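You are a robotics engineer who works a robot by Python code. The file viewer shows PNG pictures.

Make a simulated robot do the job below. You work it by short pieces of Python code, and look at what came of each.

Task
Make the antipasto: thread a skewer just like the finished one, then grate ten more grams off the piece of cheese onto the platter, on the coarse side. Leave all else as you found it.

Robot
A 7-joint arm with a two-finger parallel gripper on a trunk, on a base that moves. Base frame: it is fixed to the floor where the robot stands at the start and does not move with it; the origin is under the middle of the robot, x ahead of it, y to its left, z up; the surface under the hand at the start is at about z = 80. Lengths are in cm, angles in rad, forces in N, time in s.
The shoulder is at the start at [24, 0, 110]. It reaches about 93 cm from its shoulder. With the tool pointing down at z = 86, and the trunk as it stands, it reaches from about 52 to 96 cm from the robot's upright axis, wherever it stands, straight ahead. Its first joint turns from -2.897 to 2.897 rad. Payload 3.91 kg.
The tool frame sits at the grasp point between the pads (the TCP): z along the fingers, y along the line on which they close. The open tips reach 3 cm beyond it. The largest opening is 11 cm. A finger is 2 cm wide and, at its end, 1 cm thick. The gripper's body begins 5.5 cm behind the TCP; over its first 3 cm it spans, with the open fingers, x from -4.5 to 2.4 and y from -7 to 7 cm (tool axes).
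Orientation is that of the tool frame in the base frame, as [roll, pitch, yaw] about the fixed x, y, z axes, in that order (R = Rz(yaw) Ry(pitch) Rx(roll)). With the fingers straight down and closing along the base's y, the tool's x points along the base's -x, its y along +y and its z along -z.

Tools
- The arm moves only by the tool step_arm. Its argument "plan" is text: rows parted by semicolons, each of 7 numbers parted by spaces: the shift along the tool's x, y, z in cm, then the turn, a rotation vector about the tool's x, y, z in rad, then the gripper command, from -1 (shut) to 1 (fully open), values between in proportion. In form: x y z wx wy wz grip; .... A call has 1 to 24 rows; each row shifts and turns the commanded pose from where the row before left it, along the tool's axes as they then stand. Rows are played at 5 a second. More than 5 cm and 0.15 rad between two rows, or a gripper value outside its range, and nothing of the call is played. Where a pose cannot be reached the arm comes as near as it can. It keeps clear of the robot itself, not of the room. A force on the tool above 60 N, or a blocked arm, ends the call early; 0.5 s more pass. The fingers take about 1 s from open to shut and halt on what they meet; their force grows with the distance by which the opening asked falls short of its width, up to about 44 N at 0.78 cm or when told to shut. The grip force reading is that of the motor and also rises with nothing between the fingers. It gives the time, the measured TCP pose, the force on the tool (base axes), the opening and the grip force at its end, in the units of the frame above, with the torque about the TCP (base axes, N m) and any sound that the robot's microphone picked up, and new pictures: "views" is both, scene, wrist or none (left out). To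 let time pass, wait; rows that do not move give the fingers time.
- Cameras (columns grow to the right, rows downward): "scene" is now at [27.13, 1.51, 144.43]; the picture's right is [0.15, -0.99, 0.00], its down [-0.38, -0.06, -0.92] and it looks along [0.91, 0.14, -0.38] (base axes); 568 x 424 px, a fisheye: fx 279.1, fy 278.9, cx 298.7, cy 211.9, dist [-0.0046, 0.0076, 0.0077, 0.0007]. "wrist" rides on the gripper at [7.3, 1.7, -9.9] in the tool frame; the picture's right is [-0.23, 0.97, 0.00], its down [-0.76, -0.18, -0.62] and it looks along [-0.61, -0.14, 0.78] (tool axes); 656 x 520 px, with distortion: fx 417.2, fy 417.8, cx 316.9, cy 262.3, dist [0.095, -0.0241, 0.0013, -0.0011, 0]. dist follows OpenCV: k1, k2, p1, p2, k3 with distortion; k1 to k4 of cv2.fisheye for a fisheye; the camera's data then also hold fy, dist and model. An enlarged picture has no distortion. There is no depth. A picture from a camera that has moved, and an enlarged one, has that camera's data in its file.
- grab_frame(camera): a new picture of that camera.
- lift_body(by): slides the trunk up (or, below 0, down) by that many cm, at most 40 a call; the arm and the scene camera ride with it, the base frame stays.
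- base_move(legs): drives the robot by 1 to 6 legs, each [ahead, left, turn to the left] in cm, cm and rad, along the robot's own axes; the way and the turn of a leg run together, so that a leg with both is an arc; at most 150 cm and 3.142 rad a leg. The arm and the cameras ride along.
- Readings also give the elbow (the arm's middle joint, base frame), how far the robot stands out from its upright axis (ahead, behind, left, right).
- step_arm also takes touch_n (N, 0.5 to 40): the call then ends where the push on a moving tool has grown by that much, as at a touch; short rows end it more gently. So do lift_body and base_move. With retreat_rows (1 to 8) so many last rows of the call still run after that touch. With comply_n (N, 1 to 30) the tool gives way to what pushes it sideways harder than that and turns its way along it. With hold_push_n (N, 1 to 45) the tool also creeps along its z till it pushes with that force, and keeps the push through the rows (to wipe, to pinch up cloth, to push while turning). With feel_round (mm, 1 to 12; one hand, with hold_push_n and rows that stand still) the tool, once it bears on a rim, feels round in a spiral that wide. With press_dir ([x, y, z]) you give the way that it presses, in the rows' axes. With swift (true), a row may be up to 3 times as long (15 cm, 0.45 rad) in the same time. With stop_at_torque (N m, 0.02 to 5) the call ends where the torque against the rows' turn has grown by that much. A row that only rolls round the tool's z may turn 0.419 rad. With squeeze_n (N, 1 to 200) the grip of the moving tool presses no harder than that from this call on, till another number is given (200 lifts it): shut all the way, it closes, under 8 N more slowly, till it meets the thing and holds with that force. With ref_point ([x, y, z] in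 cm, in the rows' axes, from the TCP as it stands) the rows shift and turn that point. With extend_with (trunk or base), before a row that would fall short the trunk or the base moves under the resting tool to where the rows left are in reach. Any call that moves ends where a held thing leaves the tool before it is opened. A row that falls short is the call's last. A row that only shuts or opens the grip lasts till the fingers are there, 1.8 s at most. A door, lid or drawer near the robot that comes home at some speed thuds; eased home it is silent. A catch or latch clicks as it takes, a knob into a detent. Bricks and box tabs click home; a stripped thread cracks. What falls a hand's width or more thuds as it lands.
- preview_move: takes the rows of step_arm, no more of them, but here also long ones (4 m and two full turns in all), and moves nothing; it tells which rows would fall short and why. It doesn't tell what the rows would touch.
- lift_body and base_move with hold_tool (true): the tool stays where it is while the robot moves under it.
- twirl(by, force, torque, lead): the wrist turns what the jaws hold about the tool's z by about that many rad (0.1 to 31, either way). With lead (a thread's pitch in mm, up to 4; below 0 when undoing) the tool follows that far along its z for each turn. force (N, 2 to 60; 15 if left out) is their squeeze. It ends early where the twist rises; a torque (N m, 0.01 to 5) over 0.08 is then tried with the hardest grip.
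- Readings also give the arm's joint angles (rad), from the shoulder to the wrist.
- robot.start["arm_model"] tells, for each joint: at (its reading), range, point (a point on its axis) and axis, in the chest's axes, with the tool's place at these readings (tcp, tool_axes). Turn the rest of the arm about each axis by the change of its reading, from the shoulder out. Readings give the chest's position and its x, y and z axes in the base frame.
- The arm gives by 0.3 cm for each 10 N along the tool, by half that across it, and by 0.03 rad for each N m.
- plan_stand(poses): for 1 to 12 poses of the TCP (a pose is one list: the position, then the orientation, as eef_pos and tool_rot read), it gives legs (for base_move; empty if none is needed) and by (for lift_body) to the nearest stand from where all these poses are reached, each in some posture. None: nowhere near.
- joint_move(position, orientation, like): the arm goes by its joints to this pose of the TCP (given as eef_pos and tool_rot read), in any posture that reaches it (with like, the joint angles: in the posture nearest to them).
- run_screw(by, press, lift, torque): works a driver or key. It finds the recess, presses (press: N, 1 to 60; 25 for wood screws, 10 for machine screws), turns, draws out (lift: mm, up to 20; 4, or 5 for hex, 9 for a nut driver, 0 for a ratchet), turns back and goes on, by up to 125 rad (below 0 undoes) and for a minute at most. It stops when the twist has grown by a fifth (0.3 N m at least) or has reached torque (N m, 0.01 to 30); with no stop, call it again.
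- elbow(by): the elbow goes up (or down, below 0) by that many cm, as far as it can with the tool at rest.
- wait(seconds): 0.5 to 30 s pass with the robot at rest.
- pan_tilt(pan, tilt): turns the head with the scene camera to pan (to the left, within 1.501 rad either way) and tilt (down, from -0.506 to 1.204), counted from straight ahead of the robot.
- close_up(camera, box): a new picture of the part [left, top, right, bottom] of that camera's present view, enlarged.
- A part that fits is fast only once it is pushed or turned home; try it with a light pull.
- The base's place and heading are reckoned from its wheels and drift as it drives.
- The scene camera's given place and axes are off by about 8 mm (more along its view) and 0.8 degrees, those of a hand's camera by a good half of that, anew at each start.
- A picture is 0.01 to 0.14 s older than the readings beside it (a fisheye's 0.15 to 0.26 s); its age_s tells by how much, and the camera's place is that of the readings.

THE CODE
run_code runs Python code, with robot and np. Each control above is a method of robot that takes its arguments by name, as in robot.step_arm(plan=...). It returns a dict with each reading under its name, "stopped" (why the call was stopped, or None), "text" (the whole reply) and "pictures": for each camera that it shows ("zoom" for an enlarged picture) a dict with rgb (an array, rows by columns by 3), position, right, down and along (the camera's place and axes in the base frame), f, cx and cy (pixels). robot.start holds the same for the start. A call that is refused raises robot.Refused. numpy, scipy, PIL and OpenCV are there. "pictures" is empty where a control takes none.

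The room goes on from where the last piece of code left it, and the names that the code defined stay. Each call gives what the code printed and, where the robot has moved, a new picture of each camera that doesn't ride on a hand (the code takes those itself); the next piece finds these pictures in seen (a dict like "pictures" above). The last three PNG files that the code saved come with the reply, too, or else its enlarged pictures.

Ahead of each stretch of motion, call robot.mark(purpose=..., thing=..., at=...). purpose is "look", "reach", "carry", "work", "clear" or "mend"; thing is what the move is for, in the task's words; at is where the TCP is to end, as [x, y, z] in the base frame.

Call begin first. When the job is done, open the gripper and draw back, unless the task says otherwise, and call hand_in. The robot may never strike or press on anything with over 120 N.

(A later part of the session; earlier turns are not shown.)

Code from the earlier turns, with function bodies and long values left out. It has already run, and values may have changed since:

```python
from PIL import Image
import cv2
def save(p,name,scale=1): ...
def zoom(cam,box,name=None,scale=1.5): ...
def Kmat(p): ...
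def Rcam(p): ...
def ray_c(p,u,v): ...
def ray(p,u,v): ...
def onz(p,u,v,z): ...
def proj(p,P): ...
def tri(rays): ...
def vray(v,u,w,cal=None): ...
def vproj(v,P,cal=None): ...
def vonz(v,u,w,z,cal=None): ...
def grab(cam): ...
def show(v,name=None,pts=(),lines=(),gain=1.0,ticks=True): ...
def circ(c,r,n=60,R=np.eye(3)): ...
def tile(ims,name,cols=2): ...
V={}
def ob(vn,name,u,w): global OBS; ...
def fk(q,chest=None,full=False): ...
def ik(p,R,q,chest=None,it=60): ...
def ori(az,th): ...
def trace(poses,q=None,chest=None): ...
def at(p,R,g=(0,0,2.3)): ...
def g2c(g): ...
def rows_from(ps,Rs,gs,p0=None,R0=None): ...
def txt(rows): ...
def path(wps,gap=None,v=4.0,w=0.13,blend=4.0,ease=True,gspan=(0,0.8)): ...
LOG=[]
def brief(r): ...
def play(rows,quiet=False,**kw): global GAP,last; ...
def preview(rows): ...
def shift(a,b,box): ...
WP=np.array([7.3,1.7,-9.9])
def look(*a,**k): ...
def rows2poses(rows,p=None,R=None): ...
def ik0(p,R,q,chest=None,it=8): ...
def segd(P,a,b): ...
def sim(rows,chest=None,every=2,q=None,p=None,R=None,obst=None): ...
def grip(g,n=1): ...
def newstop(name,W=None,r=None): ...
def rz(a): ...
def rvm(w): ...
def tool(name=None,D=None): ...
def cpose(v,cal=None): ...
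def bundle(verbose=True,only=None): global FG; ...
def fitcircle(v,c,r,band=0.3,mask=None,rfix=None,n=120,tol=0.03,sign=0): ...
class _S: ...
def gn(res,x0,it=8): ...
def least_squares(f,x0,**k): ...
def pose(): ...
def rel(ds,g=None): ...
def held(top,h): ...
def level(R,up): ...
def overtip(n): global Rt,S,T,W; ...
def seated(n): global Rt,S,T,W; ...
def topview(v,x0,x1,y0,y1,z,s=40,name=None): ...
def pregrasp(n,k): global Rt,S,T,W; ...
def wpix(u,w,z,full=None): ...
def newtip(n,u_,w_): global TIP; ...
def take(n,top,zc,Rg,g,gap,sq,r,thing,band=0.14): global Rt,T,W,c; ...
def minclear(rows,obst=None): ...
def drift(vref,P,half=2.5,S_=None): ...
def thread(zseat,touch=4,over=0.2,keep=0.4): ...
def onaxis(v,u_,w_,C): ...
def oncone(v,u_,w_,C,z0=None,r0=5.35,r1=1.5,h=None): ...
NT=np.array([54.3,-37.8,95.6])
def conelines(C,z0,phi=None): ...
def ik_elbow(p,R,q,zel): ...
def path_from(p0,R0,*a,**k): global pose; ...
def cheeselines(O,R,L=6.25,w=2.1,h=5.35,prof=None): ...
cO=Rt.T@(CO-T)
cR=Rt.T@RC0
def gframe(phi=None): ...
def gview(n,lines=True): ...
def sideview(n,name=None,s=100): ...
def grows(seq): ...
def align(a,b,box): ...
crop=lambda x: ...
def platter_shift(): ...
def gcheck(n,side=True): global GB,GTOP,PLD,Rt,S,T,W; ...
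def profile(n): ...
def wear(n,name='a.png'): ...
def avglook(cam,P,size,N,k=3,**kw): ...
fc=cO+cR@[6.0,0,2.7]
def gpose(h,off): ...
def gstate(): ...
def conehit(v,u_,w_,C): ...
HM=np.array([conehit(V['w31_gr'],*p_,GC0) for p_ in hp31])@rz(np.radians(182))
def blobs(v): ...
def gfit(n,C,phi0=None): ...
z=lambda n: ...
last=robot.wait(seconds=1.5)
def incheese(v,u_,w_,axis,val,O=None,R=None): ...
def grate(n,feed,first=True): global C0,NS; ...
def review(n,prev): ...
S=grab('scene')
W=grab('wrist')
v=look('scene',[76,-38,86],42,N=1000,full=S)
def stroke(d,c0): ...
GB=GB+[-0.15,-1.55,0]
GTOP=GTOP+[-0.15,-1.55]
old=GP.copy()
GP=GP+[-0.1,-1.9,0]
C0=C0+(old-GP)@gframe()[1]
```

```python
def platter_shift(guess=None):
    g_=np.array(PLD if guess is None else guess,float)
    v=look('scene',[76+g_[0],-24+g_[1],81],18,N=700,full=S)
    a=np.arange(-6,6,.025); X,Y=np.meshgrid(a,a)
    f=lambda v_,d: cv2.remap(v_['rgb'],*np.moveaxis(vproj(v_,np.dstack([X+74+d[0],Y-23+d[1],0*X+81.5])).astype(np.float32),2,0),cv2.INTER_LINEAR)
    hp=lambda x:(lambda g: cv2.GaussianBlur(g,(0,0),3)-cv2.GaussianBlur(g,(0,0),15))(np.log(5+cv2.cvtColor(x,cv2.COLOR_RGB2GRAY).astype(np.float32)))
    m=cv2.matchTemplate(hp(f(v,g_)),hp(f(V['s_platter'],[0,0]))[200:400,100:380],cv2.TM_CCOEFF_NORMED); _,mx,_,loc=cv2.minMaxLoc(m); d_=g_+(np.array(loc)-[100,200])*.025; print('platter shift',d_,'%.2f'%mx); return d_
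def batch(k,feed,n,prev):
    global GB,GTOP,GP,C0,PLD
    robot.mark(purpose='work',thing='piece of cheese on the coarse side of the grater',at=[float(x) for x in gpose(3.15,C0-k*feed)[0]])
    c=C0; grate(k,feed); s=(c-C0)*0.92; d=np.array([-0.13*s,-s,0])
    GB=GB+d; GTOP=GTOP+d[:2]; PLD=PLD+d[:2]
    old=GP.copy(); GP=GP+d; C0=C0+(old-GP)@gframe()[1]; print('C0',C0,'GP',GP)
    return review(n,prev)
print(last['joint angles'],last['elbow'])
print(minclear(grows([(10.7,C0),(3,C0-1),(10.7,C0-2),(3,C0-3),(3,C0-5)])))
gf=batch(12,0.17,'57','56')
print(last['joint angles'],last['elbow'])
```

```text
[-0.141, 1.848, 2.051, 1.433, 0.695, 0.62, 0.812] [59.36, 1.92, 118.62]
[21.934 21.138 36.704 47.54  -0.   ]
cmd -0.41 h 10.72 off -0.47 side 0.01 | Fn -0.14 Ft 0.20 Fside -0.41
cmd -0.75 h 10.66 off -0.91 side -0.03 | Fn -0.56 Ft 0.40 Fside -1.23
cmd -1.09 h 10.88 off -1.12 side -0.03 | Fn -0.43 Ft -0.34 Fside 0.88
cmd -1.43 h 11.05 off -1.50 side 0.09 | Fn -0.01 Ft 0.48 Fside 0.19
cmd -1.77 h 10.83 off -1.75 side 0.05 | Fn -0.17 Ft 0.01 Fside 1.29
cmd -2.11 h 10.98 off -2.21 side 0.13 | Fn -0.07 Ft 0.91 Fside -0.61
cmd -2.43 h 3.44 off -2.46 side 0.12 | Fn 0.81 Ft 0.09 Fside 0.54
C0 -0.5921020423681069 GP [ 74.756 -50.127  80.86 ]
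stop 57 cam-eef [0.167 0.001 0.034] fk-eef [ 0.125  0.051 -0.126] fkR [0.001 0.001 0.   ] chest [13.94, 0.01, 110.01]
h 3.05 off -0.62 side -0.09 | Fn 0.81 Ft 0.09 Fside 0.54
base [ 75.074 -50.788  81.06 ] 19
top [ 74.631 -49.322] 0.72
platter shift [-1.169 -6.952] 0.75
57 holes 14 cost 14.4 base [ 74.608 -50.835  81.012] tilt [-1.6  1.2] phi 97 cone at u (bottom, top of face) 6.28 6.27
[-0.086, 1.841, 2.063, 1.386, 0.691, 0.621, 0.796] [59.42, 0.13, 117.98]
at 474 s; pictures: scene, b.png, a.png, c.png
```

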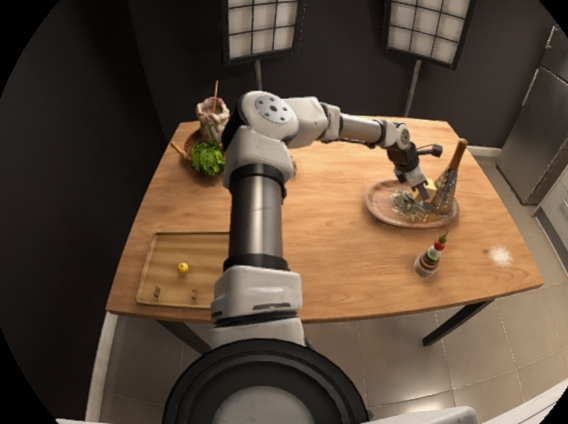

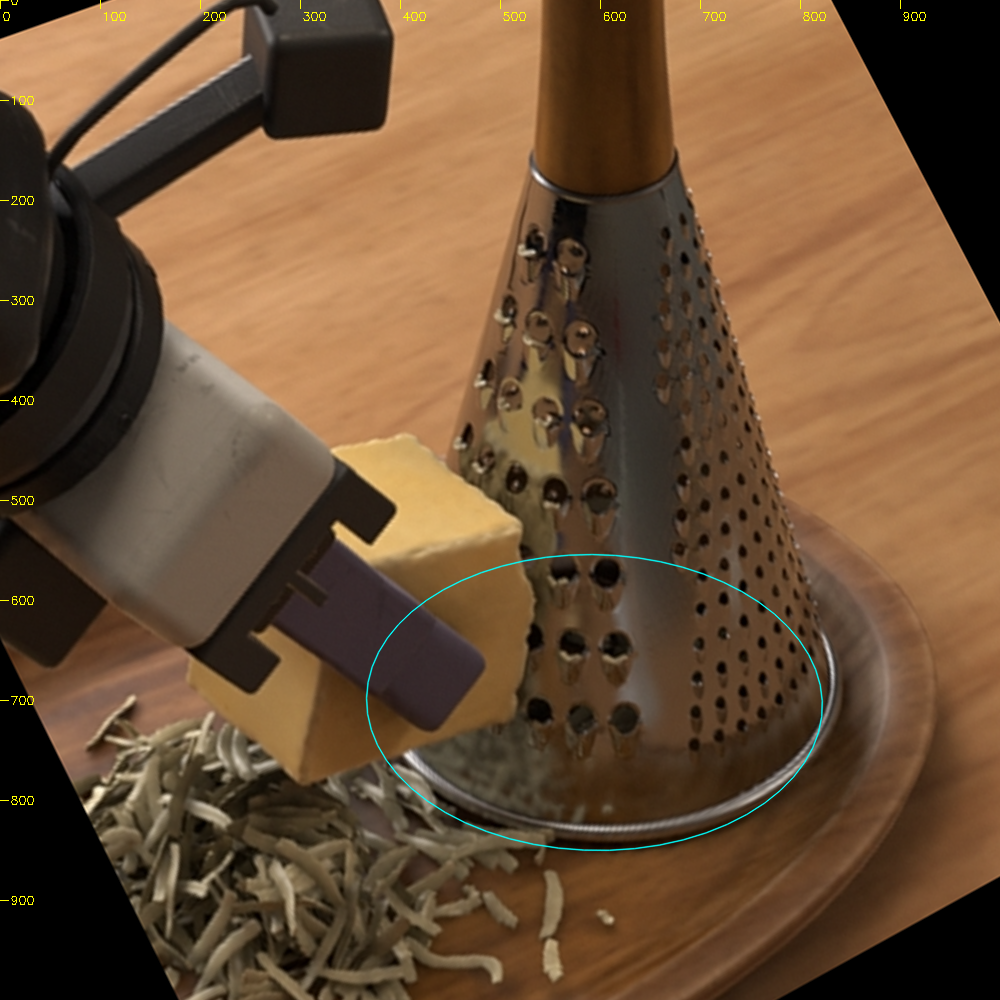

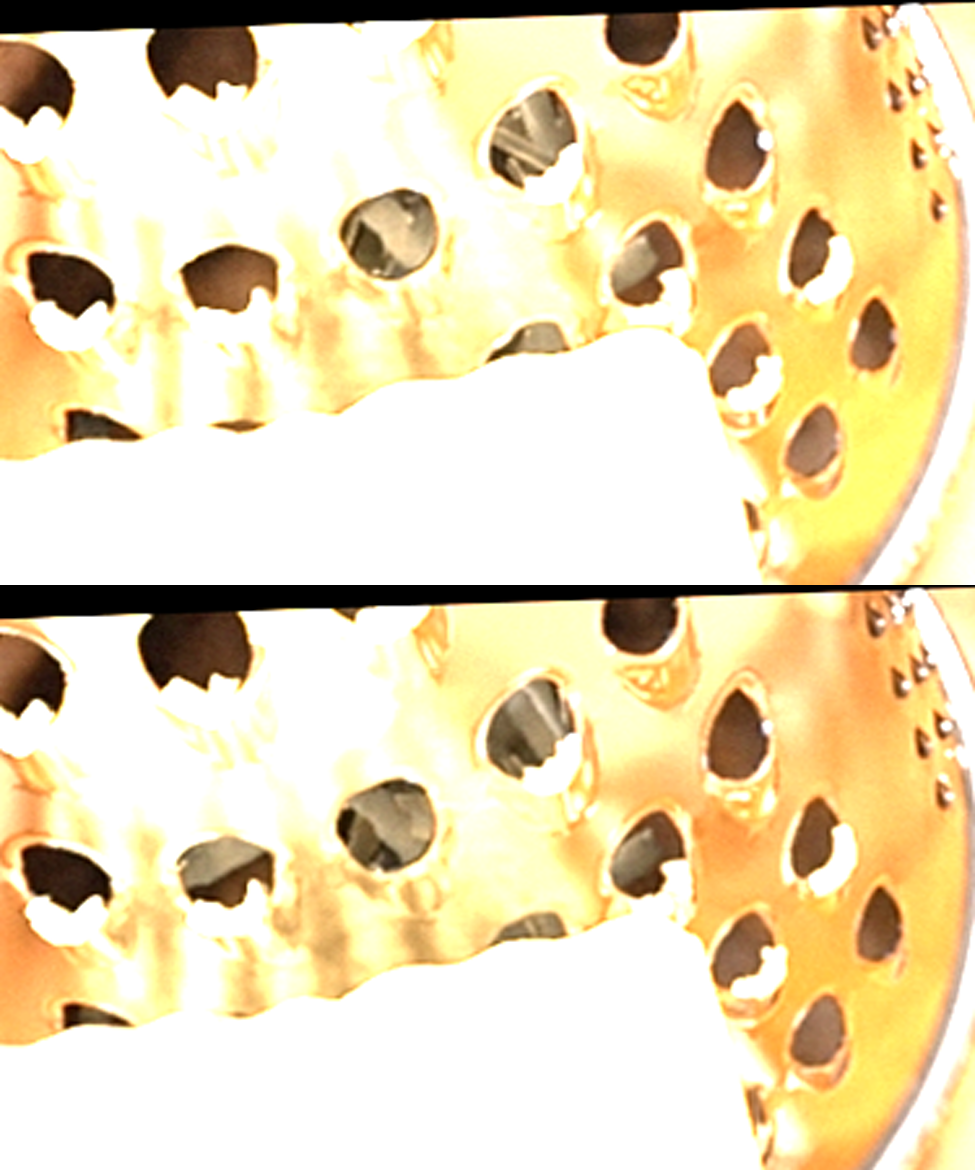

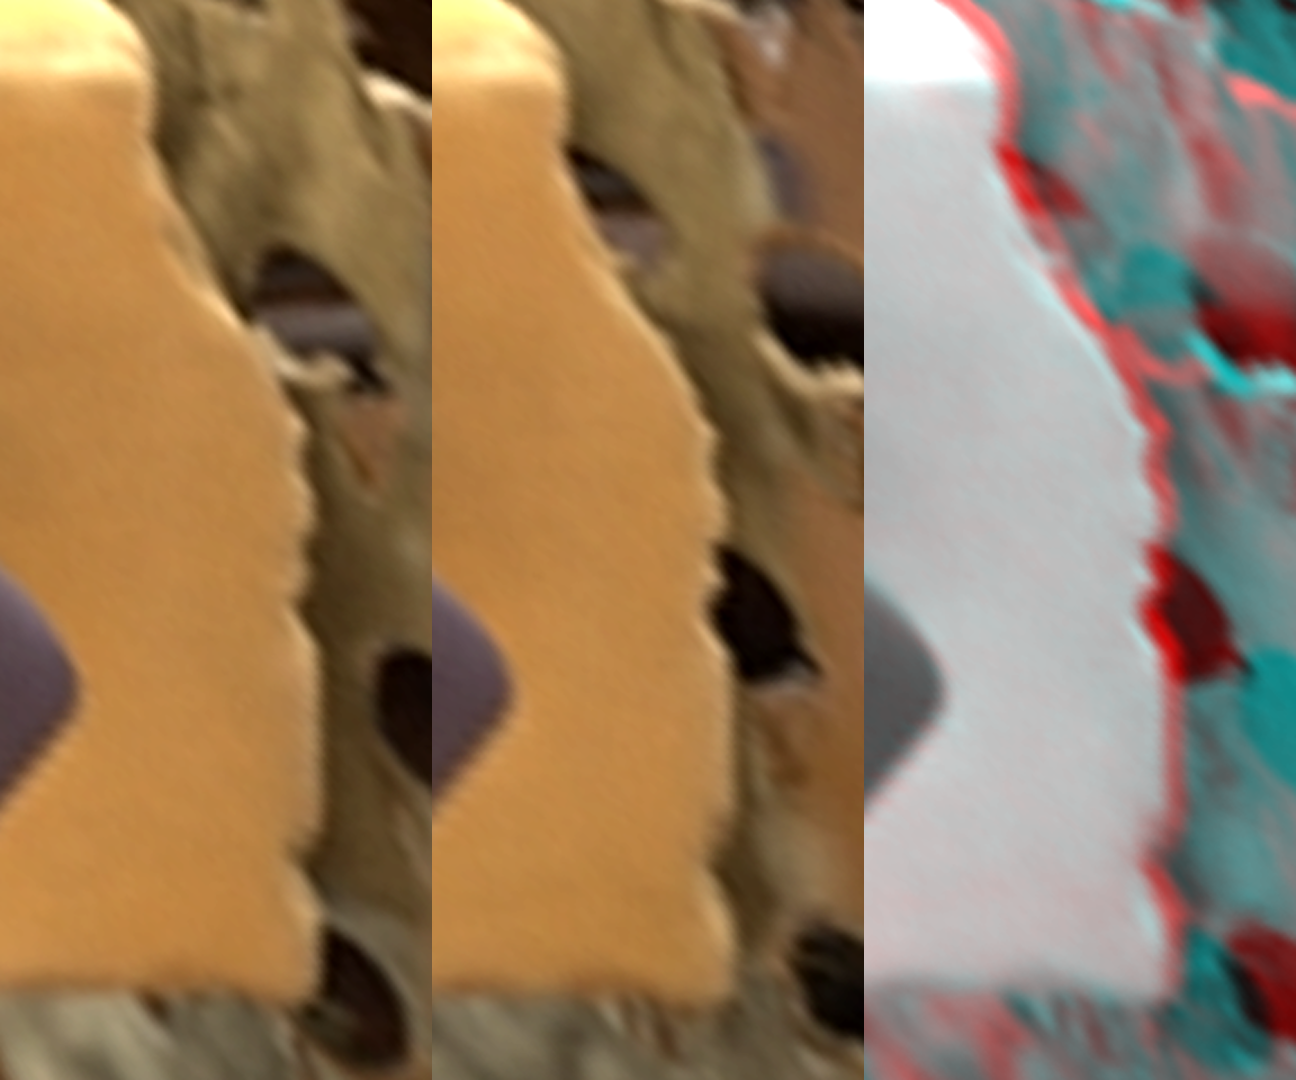

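```python
print([k for k in V if k.endswith('_ch')])
def wsil(n,hc=3.3,s=150):
    v=V['w%s_ch'%n]; T_,R_=tool(v['stop']); Oc=T_+R_@cO; Rk=R_@cR
    ws=np.arange(3.2,-3.2,-1/s); us=np.arange(7.0,5.0,-1/s); Wd,U=np.meshgrid(ws,us)
    uv=vproj(v,Oc+np.dstack([U,Wd,0*U+hc])@Rk.T).astype(np.float32); im=cv2.remap(v['rgb'],uv[...,0],uv[...,1],cv2.INTER_CUBIC)
    im=np.ascontiguousarray((255*(im/255.)**1.8).astype(np.uint8)); cv2.putText(im,n,(5,20),0,0.7,(0,255,255))
    for u in (6.0,6.5): cv2.line(im,(0,int((7-u)*s)),(30,int((7-u)*s)),(0,255,255)); cv2.line(im,(930,int((7-u)*s)),(960,int((7-u)*s)),(0,255,255))
    return im
tile([wsil(n) for n in ['48','52','55','56','57'] if 'w%s_ch'%n in V],'a.png',1)
print(cR.T@(WP-cO), cO,cR,fc)
Image.fromarray(V['s46_face']['rgb']).save('b.png')
```

```text
['s30_ch', 'w35_ch', 'w36_ch', 'w37_ch', 's37_ch', 'w38_ch', 's38_ch', 'w39_ch', 's39_ch', 'w40_ch', 's40_ch', 'w41_ch', 's41_ch', 'w42_ch', 's42_ch', 'w43_ch', 's43_ch', 'w44_ch', 's44_ch', 'w45_ch', 's45_ch', 'w47_ch', 's47_ch', 'w48_ch', 's48_ch', 'w49_ch', 's49_ch', 'w50_ch', 's50_ch', 'w52_ch', 's52_ch', 'w53_ch', 's53_ch', 'w54_ch', 's54_ch', 'w55_ch', 's55_ch', 'w56_ch', 's56_ch', 'w57_ch', 's57_ch']
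[-2.017 -1.703 15.819] [-3.548  0.     1.789] [[ 0.641  0.001  0.768]
 [ 0.001 -1.    -0.   ]
 [ 0.768  0.001 -0.641]] [2.37  0.008 4.664]
at 474 s; pictures: a.png, b.png
```

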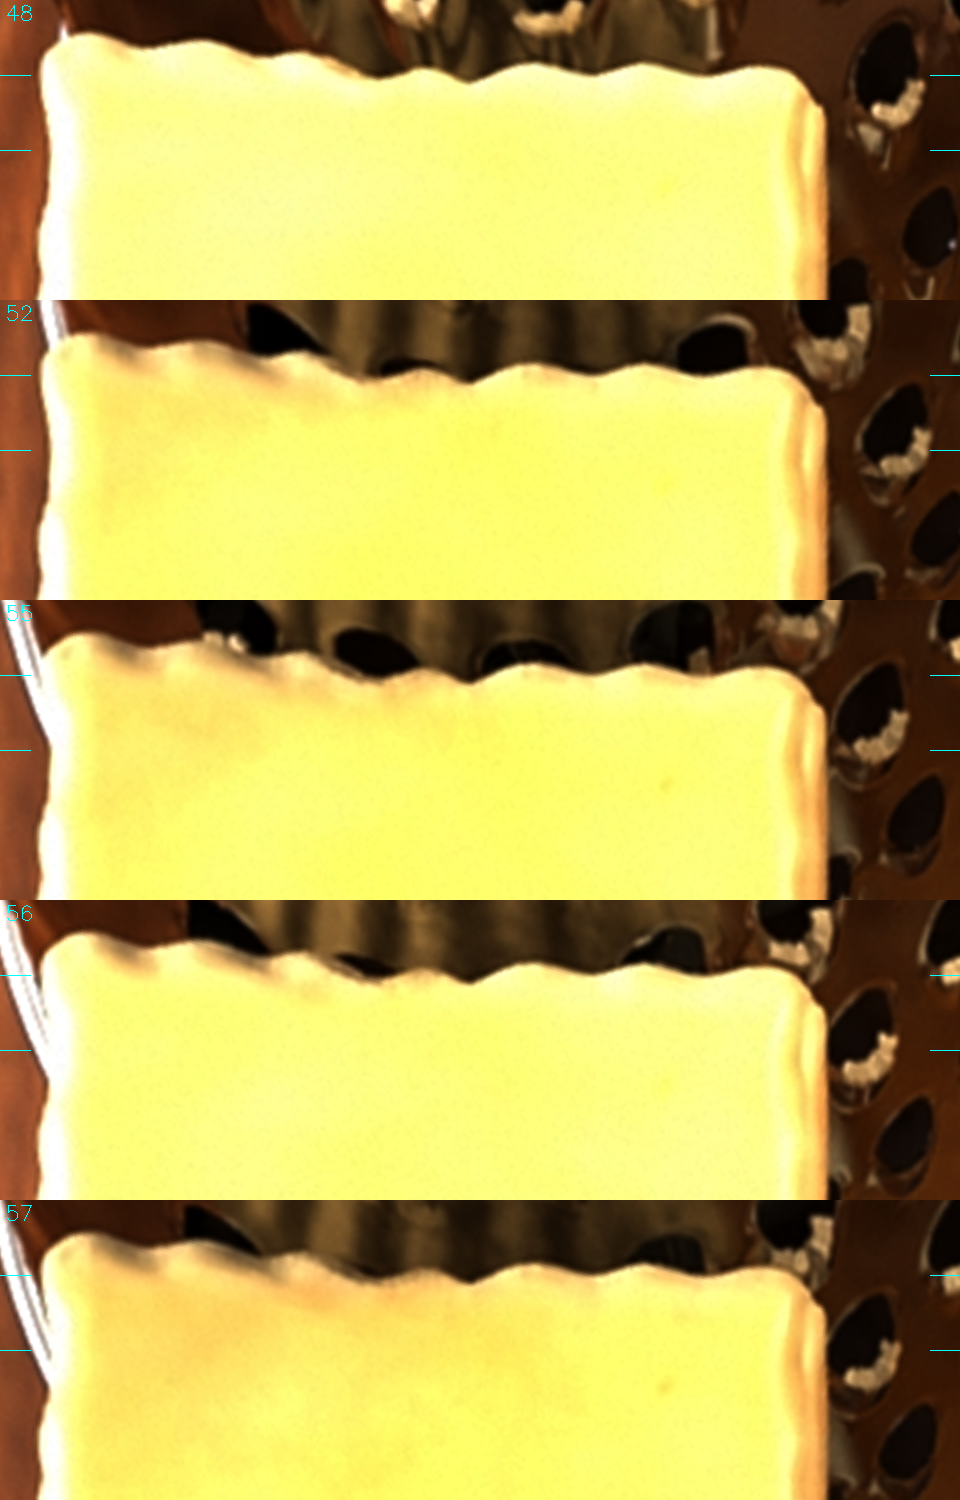

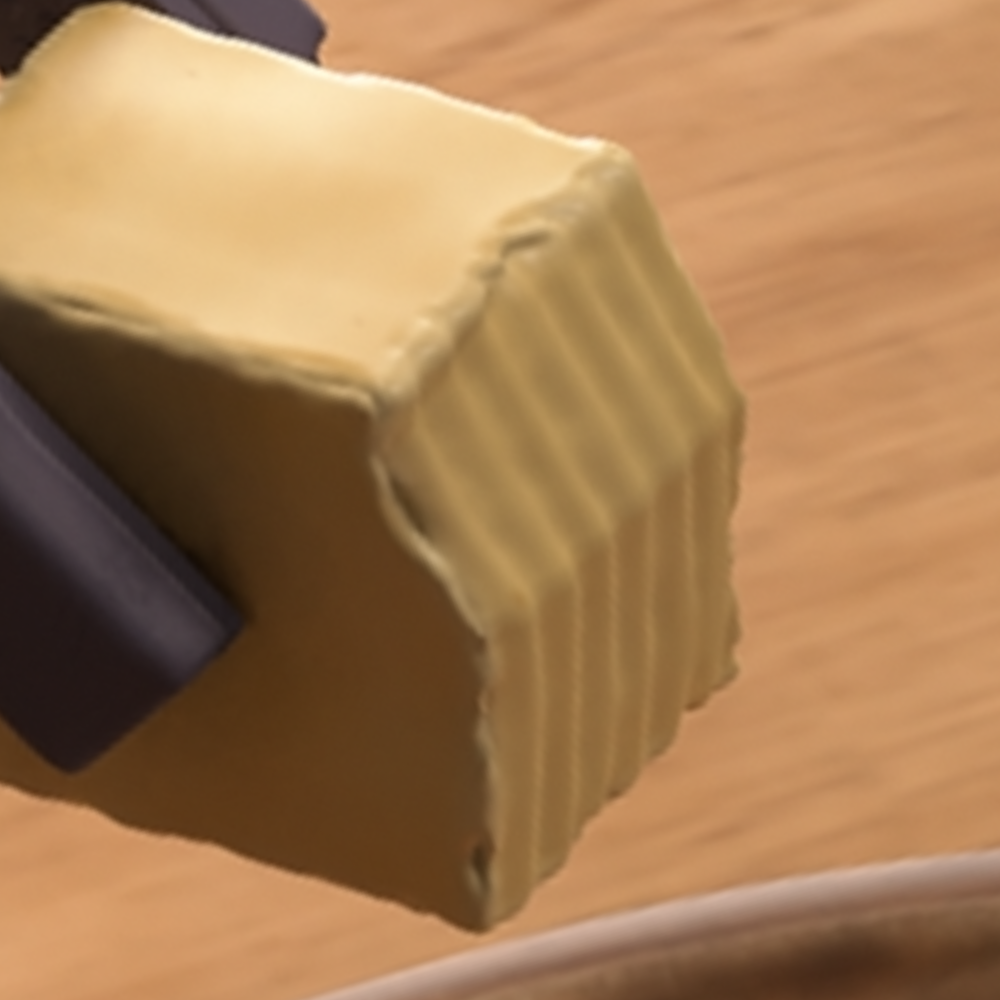

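```python
tgt=at([72,-32,99],ori(-148,50),fc)
T0,R0=pose()
rows=path([(T0+[0,3,3],R0),tgt],v=3.0,w=0.12,blend=2.0)
print(len(rows),minclear(rows),minclear(rows,NT),minclear(rows,np.r_[GTOP,104.5]))
robot.mark(purpose='look',thing='grated face of the piece of cheese',at=[float(x) for x in tgt[0]])
play(rows)
W=grab('wrist'); newstop('58',W); S=grab('scene'); T,Rt=tool()
v0=V['s46_face']; print({k:(v0[k] if np.size(v0[k])<10 else None) for k in v0}); print(tool('46'),tool())
```

```text
12 [17.938 17.803 35.417 38.452 -0.   ] [41.358 25.629 21.182 20.957 -0.   ] [51.937 20.873 15.693  8.617 -0.   ]
t: 476.9 | eef_pos: [76.41, -29.3, 100.16] | tool_rot: [-3.136, -0.882, -2.588] | contact_force: [-0.3, 0.3, -0.9] | torque: [0.01, -0.02, -0.02] | finger_gap: 4.39 | finger_force: 21.9 | joints allow a turn about the tool's z of: [1.222, -5.061]
stop 58 cam-eef [ 0.013 -0.009 -0.079] fk-eef [ 0.079  0.074 -0.16 ] fkR [ 0.001 -0.     0.   ] chest [13.98, 0.02, 110.21]
{'cam': 'scene', 'pos': array([ 25.49,  -0.86, 140.18]), 'Rn': array([[-0.1  , -0.747,  0.657],
       [-0.995,  0.075, -0.066],
       [ 0.   , -0.661, -0.751]]), 'Rv': array([[ 0.9  , -0.256,  0.353],
       [ 0.331,  0.928, -0.17 ],
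       [-0.284,  0.27 ,  0.92 ]]), 'f': np.float64(8065.3504280323905), 'c': 499.5, 'rgb': None, 'raw': {'position': array([ 25.49,  -0.87, 140.18]), 'right': array([-0.1  , -0.995, -0.   ]), 'down': array([-0.747,  0.075, -0.661]), 'along': array([ 0.657, -0.066, -0.751]), 'f': 2118.9, 'cx': -536.4, 'cy': 681.9, 'age_s': 0.186, 'rgb': array([[[ 49,  44,  39],
        [ 49,  43,  38],
        [ 48,  42,  37],
        ...,
        [212, 154, 108],
        [210, 153, 107],
        [210, 153, 107]],

       [[ 50,  45,  40],
        [ 50,  45,  39],
        [ 50,  44,  39],
        ...,
        [210, 153, 107],
        [207, 150, 105],
        [207, 150, 105]],

       [[ 53,  47,  42],
        [ 53,  47,  42],
        [ 52,  46,  42],
        ...,
        [207, 150, 105],
        [205, 148, 104],
        [205, 148, 104]],

       ...,

       [[175, 125,  91],
        [175, 124,  90],
        [176, 124,  90],
        ...,
        [ 99,  77,  60],
        [ 99,  78,  60],
        [ 98,  77,  59]],

       [[175, 123,  89],
        [176, 123,  90],
        [178, 124,  90],
        ...,
        [ 98,  76,  58],
        [ 97,  75,  57],
        [ 96,  73,  55]],

       [[173, 120,  86],
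        [175, 122,  88],
        [176, 123,  89],
        ...,
        [ 99,  76,  58],
        [ 96,  74,  55],
        [ 94,  69,  51]]], shape=(568, 568, 3), dtype=uint8)}, 'tcp': array([ 76.36, -29.28, 100.3 ]), 'Rt': array([[-0.538, -0.533, -0.653],
       [-0.339,  0.846, -0.411],
       [ 0.771,  0.   , -0.636]]), 'gap': 4.39, 'stop': '46', 'sp': array([ 25.47,  -0.86, 140.07]), 'sR': array([[-0.1  , -0.747,  0.658],
       [-0.995,  0.075, -0.066],
       [-0.   , -0.661, -0.75 ]])}
(array([ 76.329, -29.275, 100.309]), array([[-0.539, -0.533, -0.653],
       [-0.34 ,  0.846, -0.411],
       [ 0.771,  0.   , -0.637]])) (array([ 76.414, -29.303, 100.134]), array([[-0.541, -0.529, -0.654],
       [-0.333,  0.848, -0.411],
       [ 0.772, -0.004, -0.635]]))
at 477 s; pictures: scene
```

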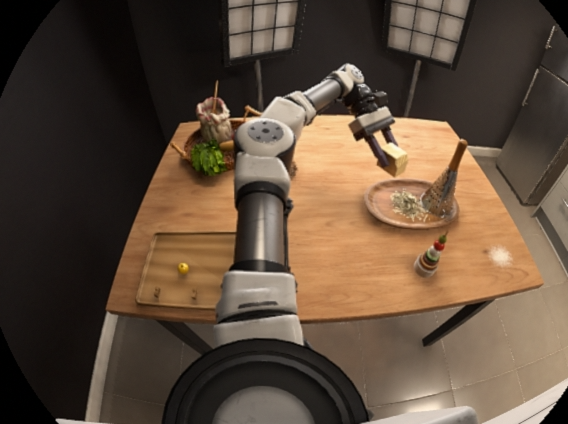

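```python
sz=1000/v0['f']*np.linalg.norm(T+Rt@fc-v0['pos']); print(sz)
v=V['s58_face']=avglook('scene',T+Rt@fc,sz,1000,k=3,full=S); print(v['f'])
A=v0['rgb']; Bm,sh,cc=align(A,v['rgb'],(40,30,560,420)); print(sh,cc)
g_=lambda x: np.clip(255*(x/255.)**0.8,0,255).astype(np.uint8)
show(v,'a.png',gain=1.2)
tile([g_(A)[100:1000,330:800],g_(Bm)[100:1000,330:800],np.dstack([A[...,0],Bm[...,0],Bm[...,0]])[100:1000,330:800]],'b.png',3)
vv=V['s58_pl']=look('scene',[75,-44,84],30,N=1000,full=S); show(vv,'c.png',gain=1.2)
```

```text
8.622355836811098
7945.736731494563
[-104.89  -36.69] 0.9973107452378551
at 477 s; pictures: a.png, b.png, c.png
```

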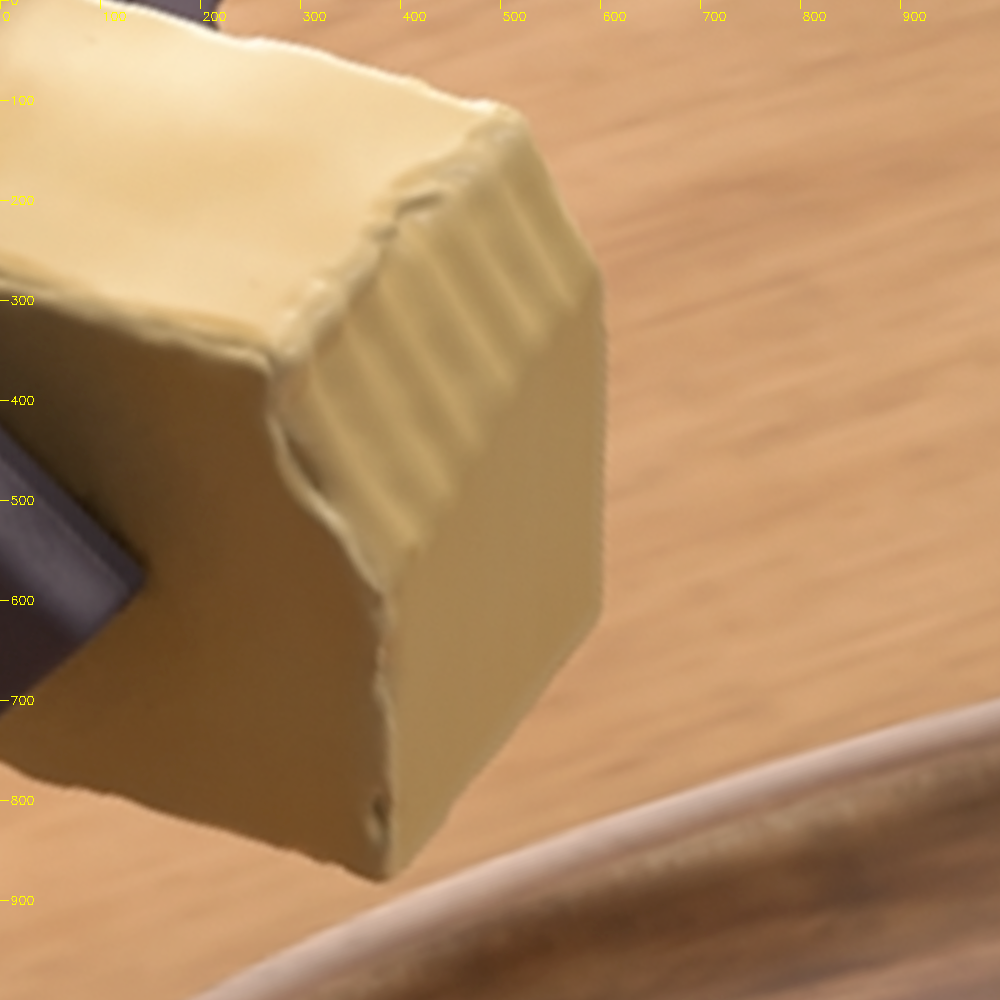

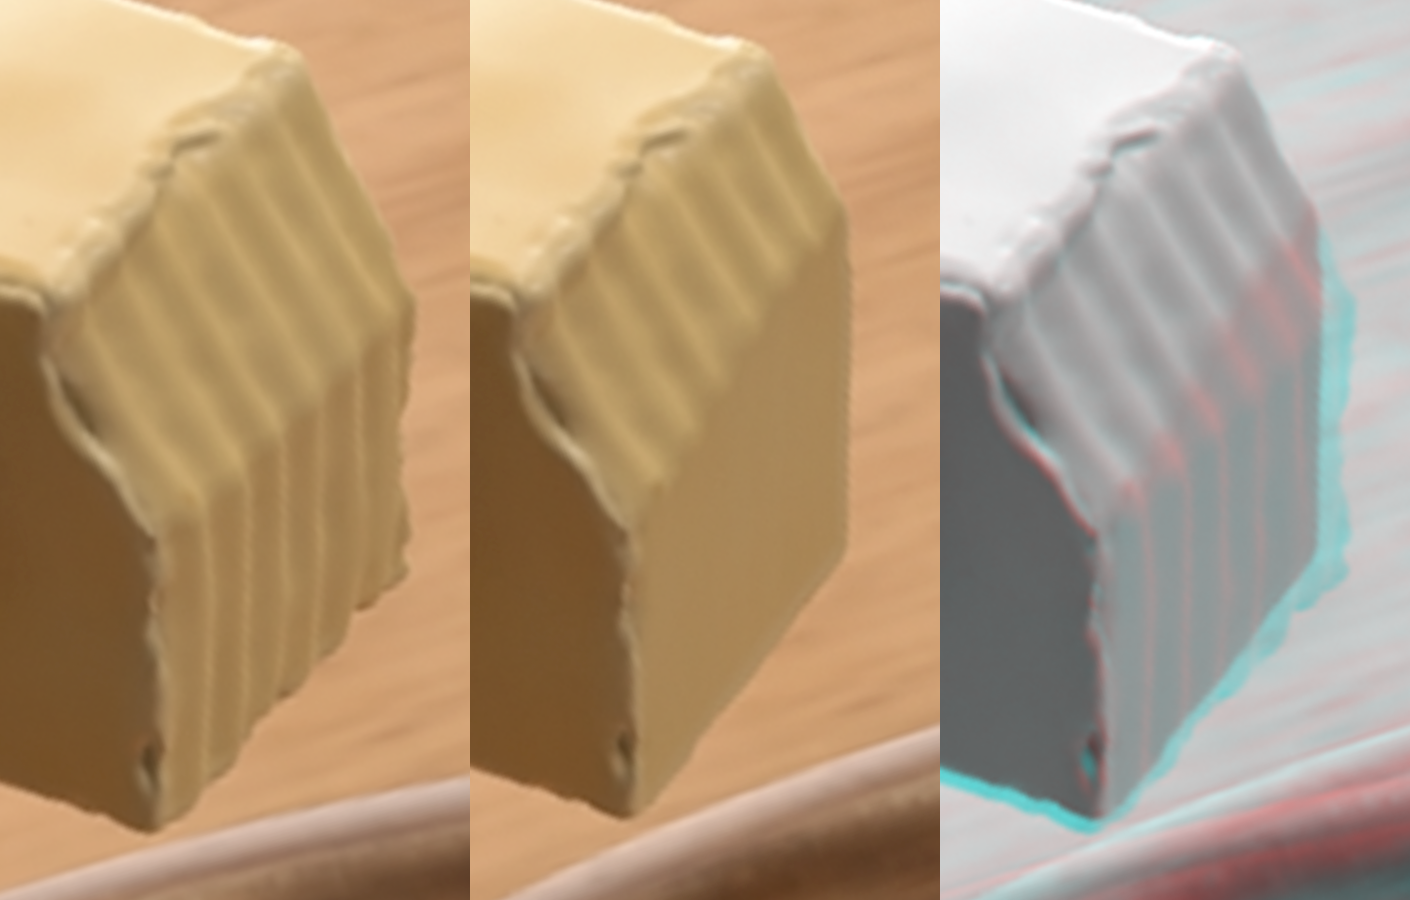

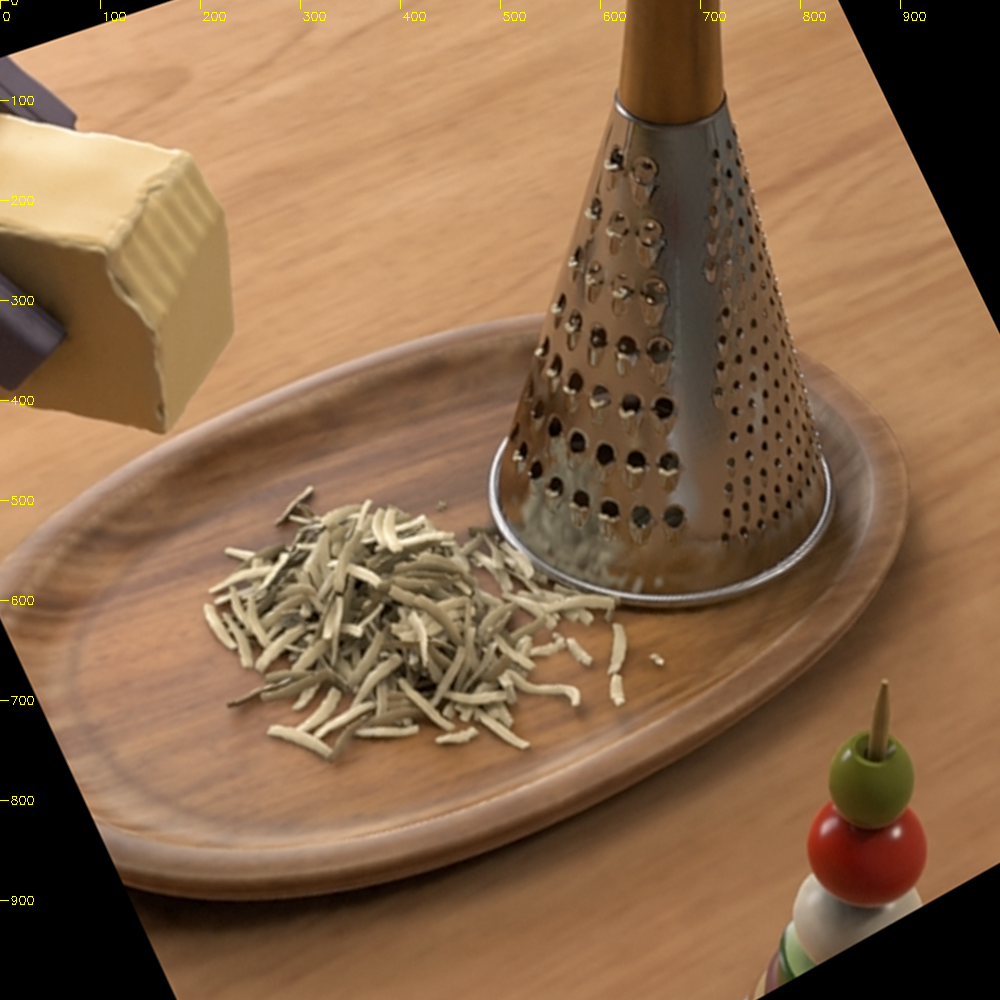

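```python
gr=lambda x: cv2.GaussianBlur(cv2.cvtColor(x,cv2.COLOR_RGB2GRAY).astype(np.float32),(0,0),2)
msk=np.zeros((1000,1000),np.uint8); cv2.fillPoly(msk,[np.array([[0,20],[240,45],[510,105],[560,220],[380,480],[370,880],[0,760]])],255)
M=np.array([[0.985,0,-100],[0,0.985,-33]],np.float32); cc,M=cv2.findTransformECC(gr(A),gr(v['rgb']),M,cv2.MOTION_AFFINE,(3,300,1e-7),msk); print(cc,M)
Bm=cv2.warpAffine(v['rgb'],M,(1000,1000),flags=cv2.INTER_CUBIC|cv2.WARP_INVERSE_MAP)
T_,R_=tool('46'); O46=T_+R_@cO; R46=R_@cR
def plane(img,kind,s=200):
    if kind=='bot':
        us=np.arange(5,7,1/s); ws=np.arange(2.8,-2.8,-1/s); U,Wd=np.meshgrid(us,ws); P=np.dstack([U,Wd,0*U])
    else:
        us=np.arange(5,7,1/s); hs=np.arange(5.2,-0.4,-1/s); U,H_=np.meshgrid(us,hs); P=np.dstack([U,0*U+(2.15 if kind=='far' else -2.2),H_])
    uv=vproj(v0,O46+P@R46.T).astype(np.float32); im=cv2.remap(img,uv[...,0],uv[...,1],cv2.INTER_CUBIC)[:1120]
    return im
def hue(im):
    x=cv2.GaussianBlur(im.astype(np.float32),(0,0),2); return np.clip((x[...,1]/(x[...,0]+1)-0.72)/0.12*255,0,255).astype(np.uint8)
ims=[]
for kind in ('bot','far'):
    for img in (A,Bm):
        im=np.ascontiguousarray(g_(plane(img,kind)))
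        for u in (5.5,6,6.5): 
            for y in range(0,1120,100): cv2.drawMarker(im,(int((u-5)*200),y+(60 if kind=='bot' else 40)),(0,255,255),cv2.MARKER_CROSS,7,1)
        ims.append(im)
tile(ims,'a.png',4)
tile([g_(A)[100:1000,330:800],g_(Bm)[100:1000,330:800],np.dstack([A[...,0],Bm[...,0],Bm[...,0]])[100:1000,330:800]],'b.png',3)
```

```text
0.9995326277612538 [[  0.98    0.004 -97.6  ]
 [ -0.012   0.977 -26.413]]
at 477 s; pictures: a.png, b.png
```

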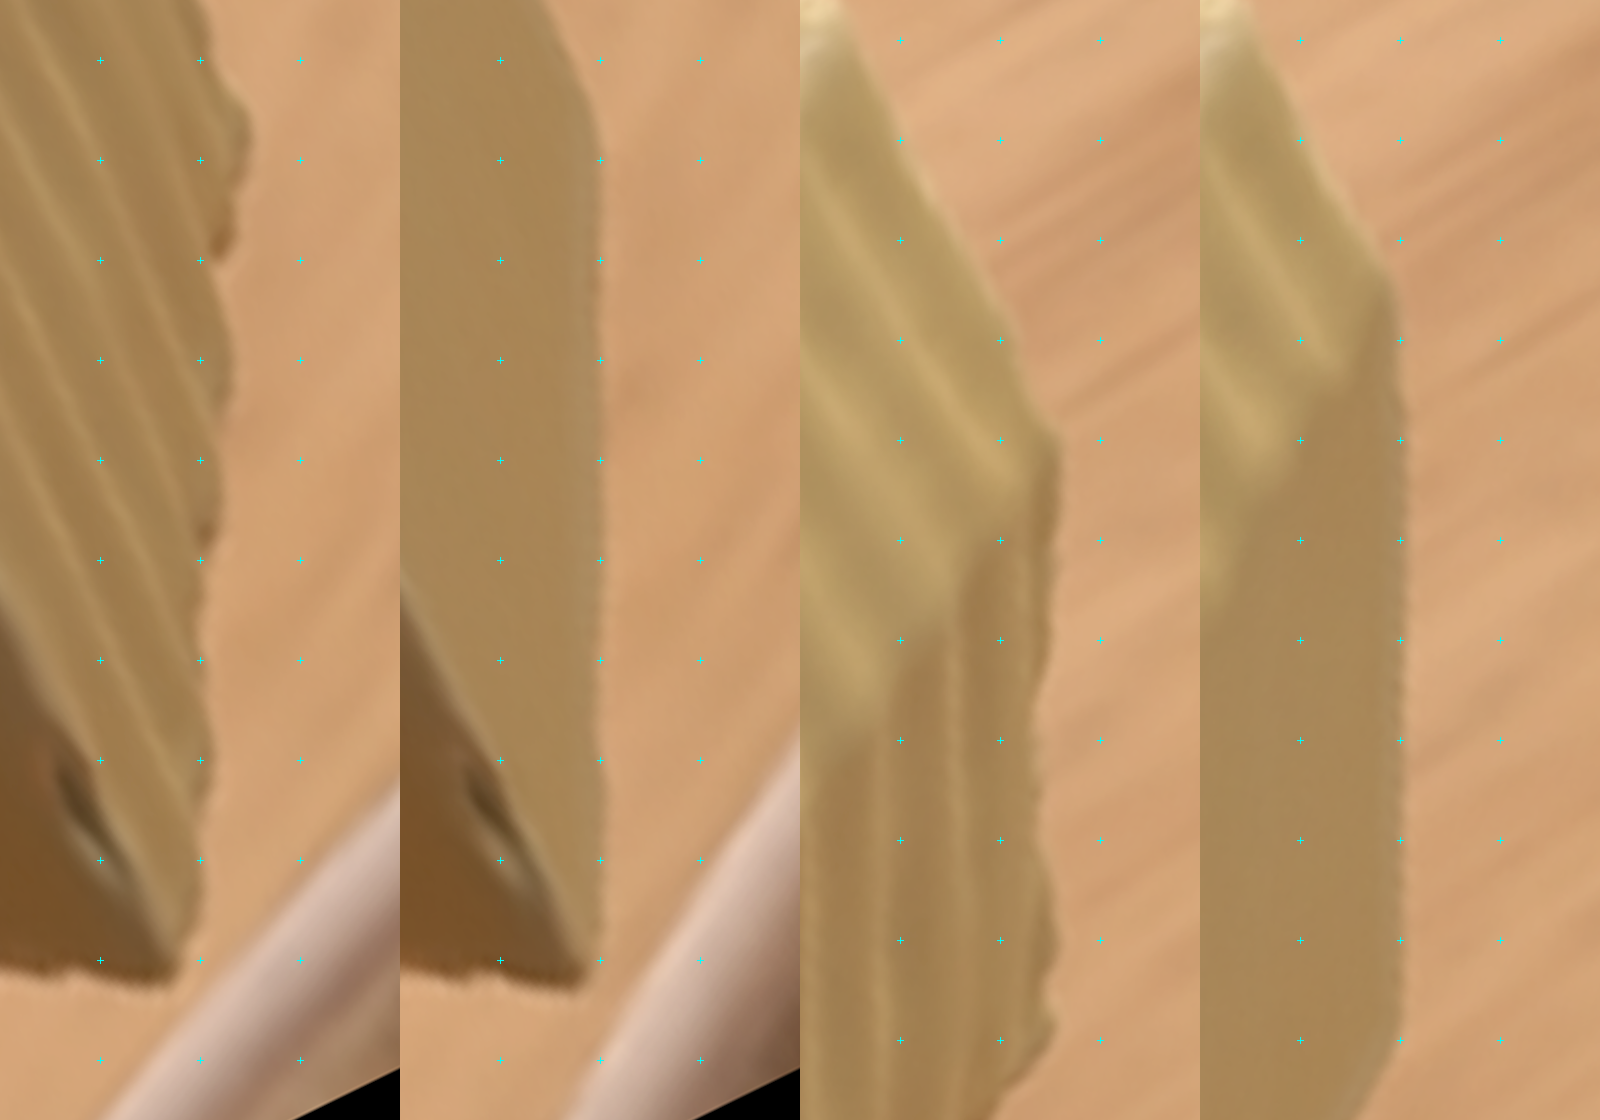

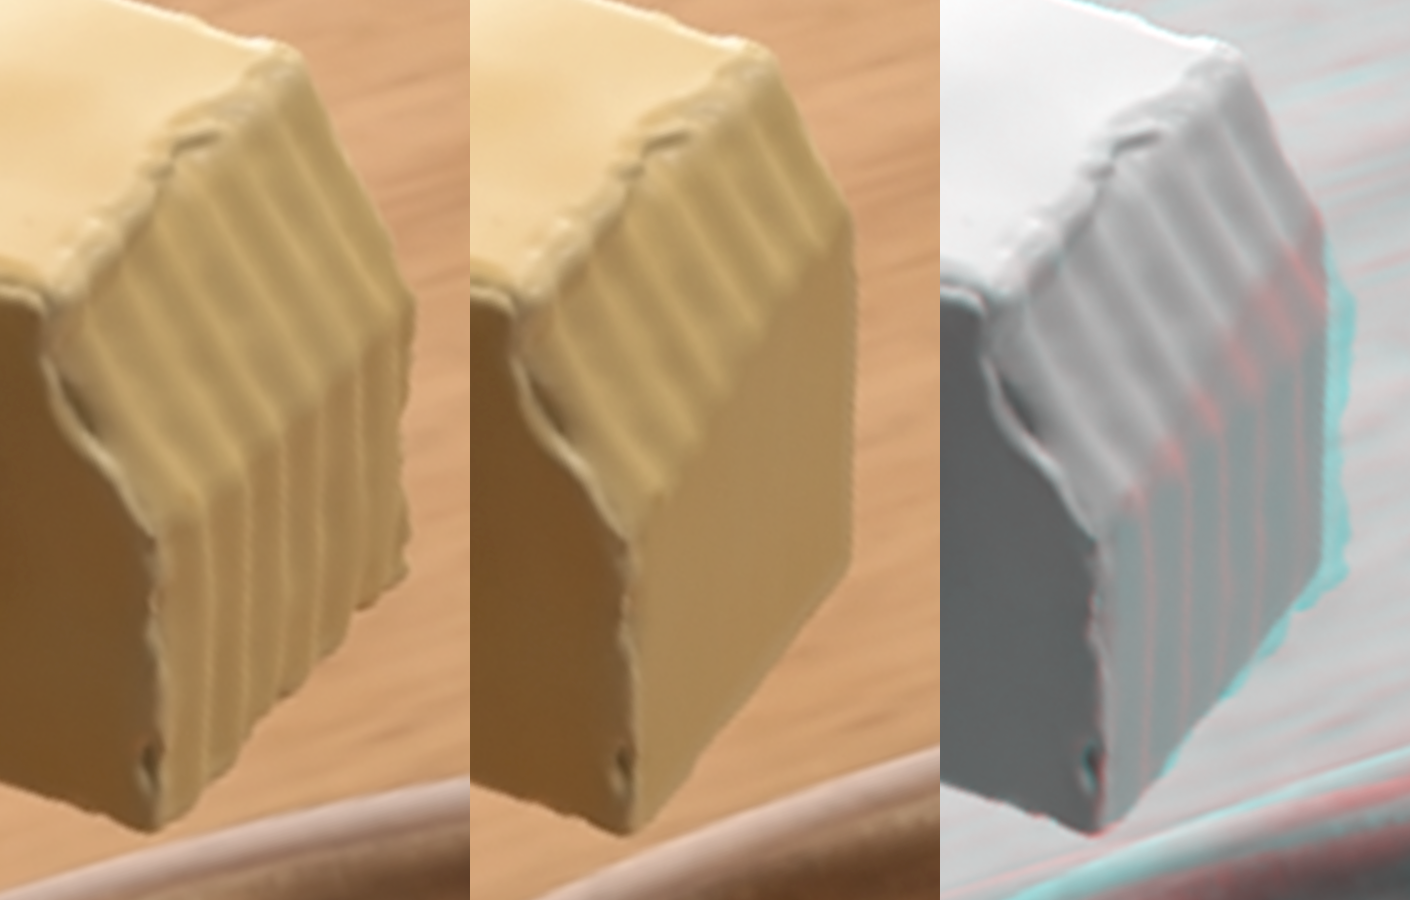

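```python
def rd(r): return r.get('t'), r.get('eef_pos'), r.get('tool_rot'), r.get('mean force'), r.get('finger_gap')
prev=None
for i,r in enumerate(LOG):
    if 'mean force' in r and r['t']>150: print(i,rd(r),[l for l in r['text'].split('\n') if 'mean' in l][:2])
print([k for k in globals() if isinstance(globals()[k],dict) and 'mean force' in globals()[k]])
v=V['w57_ch']; Bl=blobs(v); im=show(v,gain=1.5)
P,R,us=gf
for b in Bl:
    q=vonz(v,b[0],b[1],81.1)-P; cv2.putText(im,'%.1f,%.1f'%(q[0],q[1]),(int(b[0])-25,int(b[1])+32),0,0.38,(255,0,255))
Image.fromarray(im[100:520,150:800]).resize((1300,840),Image.LANCZOS).save('a.png')
vv=avglook('scene',P+[-2,2,5],13,1000,k=4,full=S); im=show(vv,gain=2.0)
for h_ in P+HM@R.T:
    u_,w_=vproj(vv,h_); q=vonz(vv,u_,w_,81.1)-P; cv2.putText(im,'%.1f,%.1f'%(q[0],q[1]),(int(u_)-25,int(w_)+40),0,0.38,(255,0,255))
Image.fromarray(im).save('b.png')
Image.fromarray(W['rgb']).save('c.png')
```

```text
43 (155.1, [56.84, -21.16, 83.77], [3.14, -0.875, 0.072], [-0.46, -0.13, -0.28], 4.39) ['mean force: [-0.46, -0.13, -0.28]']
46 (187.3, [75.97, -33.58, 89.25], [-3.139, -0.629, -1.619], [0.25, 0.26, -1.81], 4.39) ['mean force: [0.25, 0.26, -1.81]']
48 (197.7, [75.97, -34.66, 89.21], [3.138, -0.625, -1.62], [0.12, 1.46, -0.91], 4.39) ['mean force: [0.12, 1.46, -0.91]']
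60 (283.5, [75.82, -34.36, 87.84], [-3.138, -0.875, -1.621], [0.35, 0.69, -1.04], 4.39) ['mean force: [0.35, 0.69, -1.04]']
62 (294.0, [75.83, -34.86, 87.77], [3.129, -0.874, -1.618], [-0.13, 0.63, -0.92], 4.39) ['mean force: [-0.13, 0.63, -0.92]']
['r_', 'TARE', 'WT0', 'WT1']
at 477 s; pictures: a.png, b.png, c.png
```

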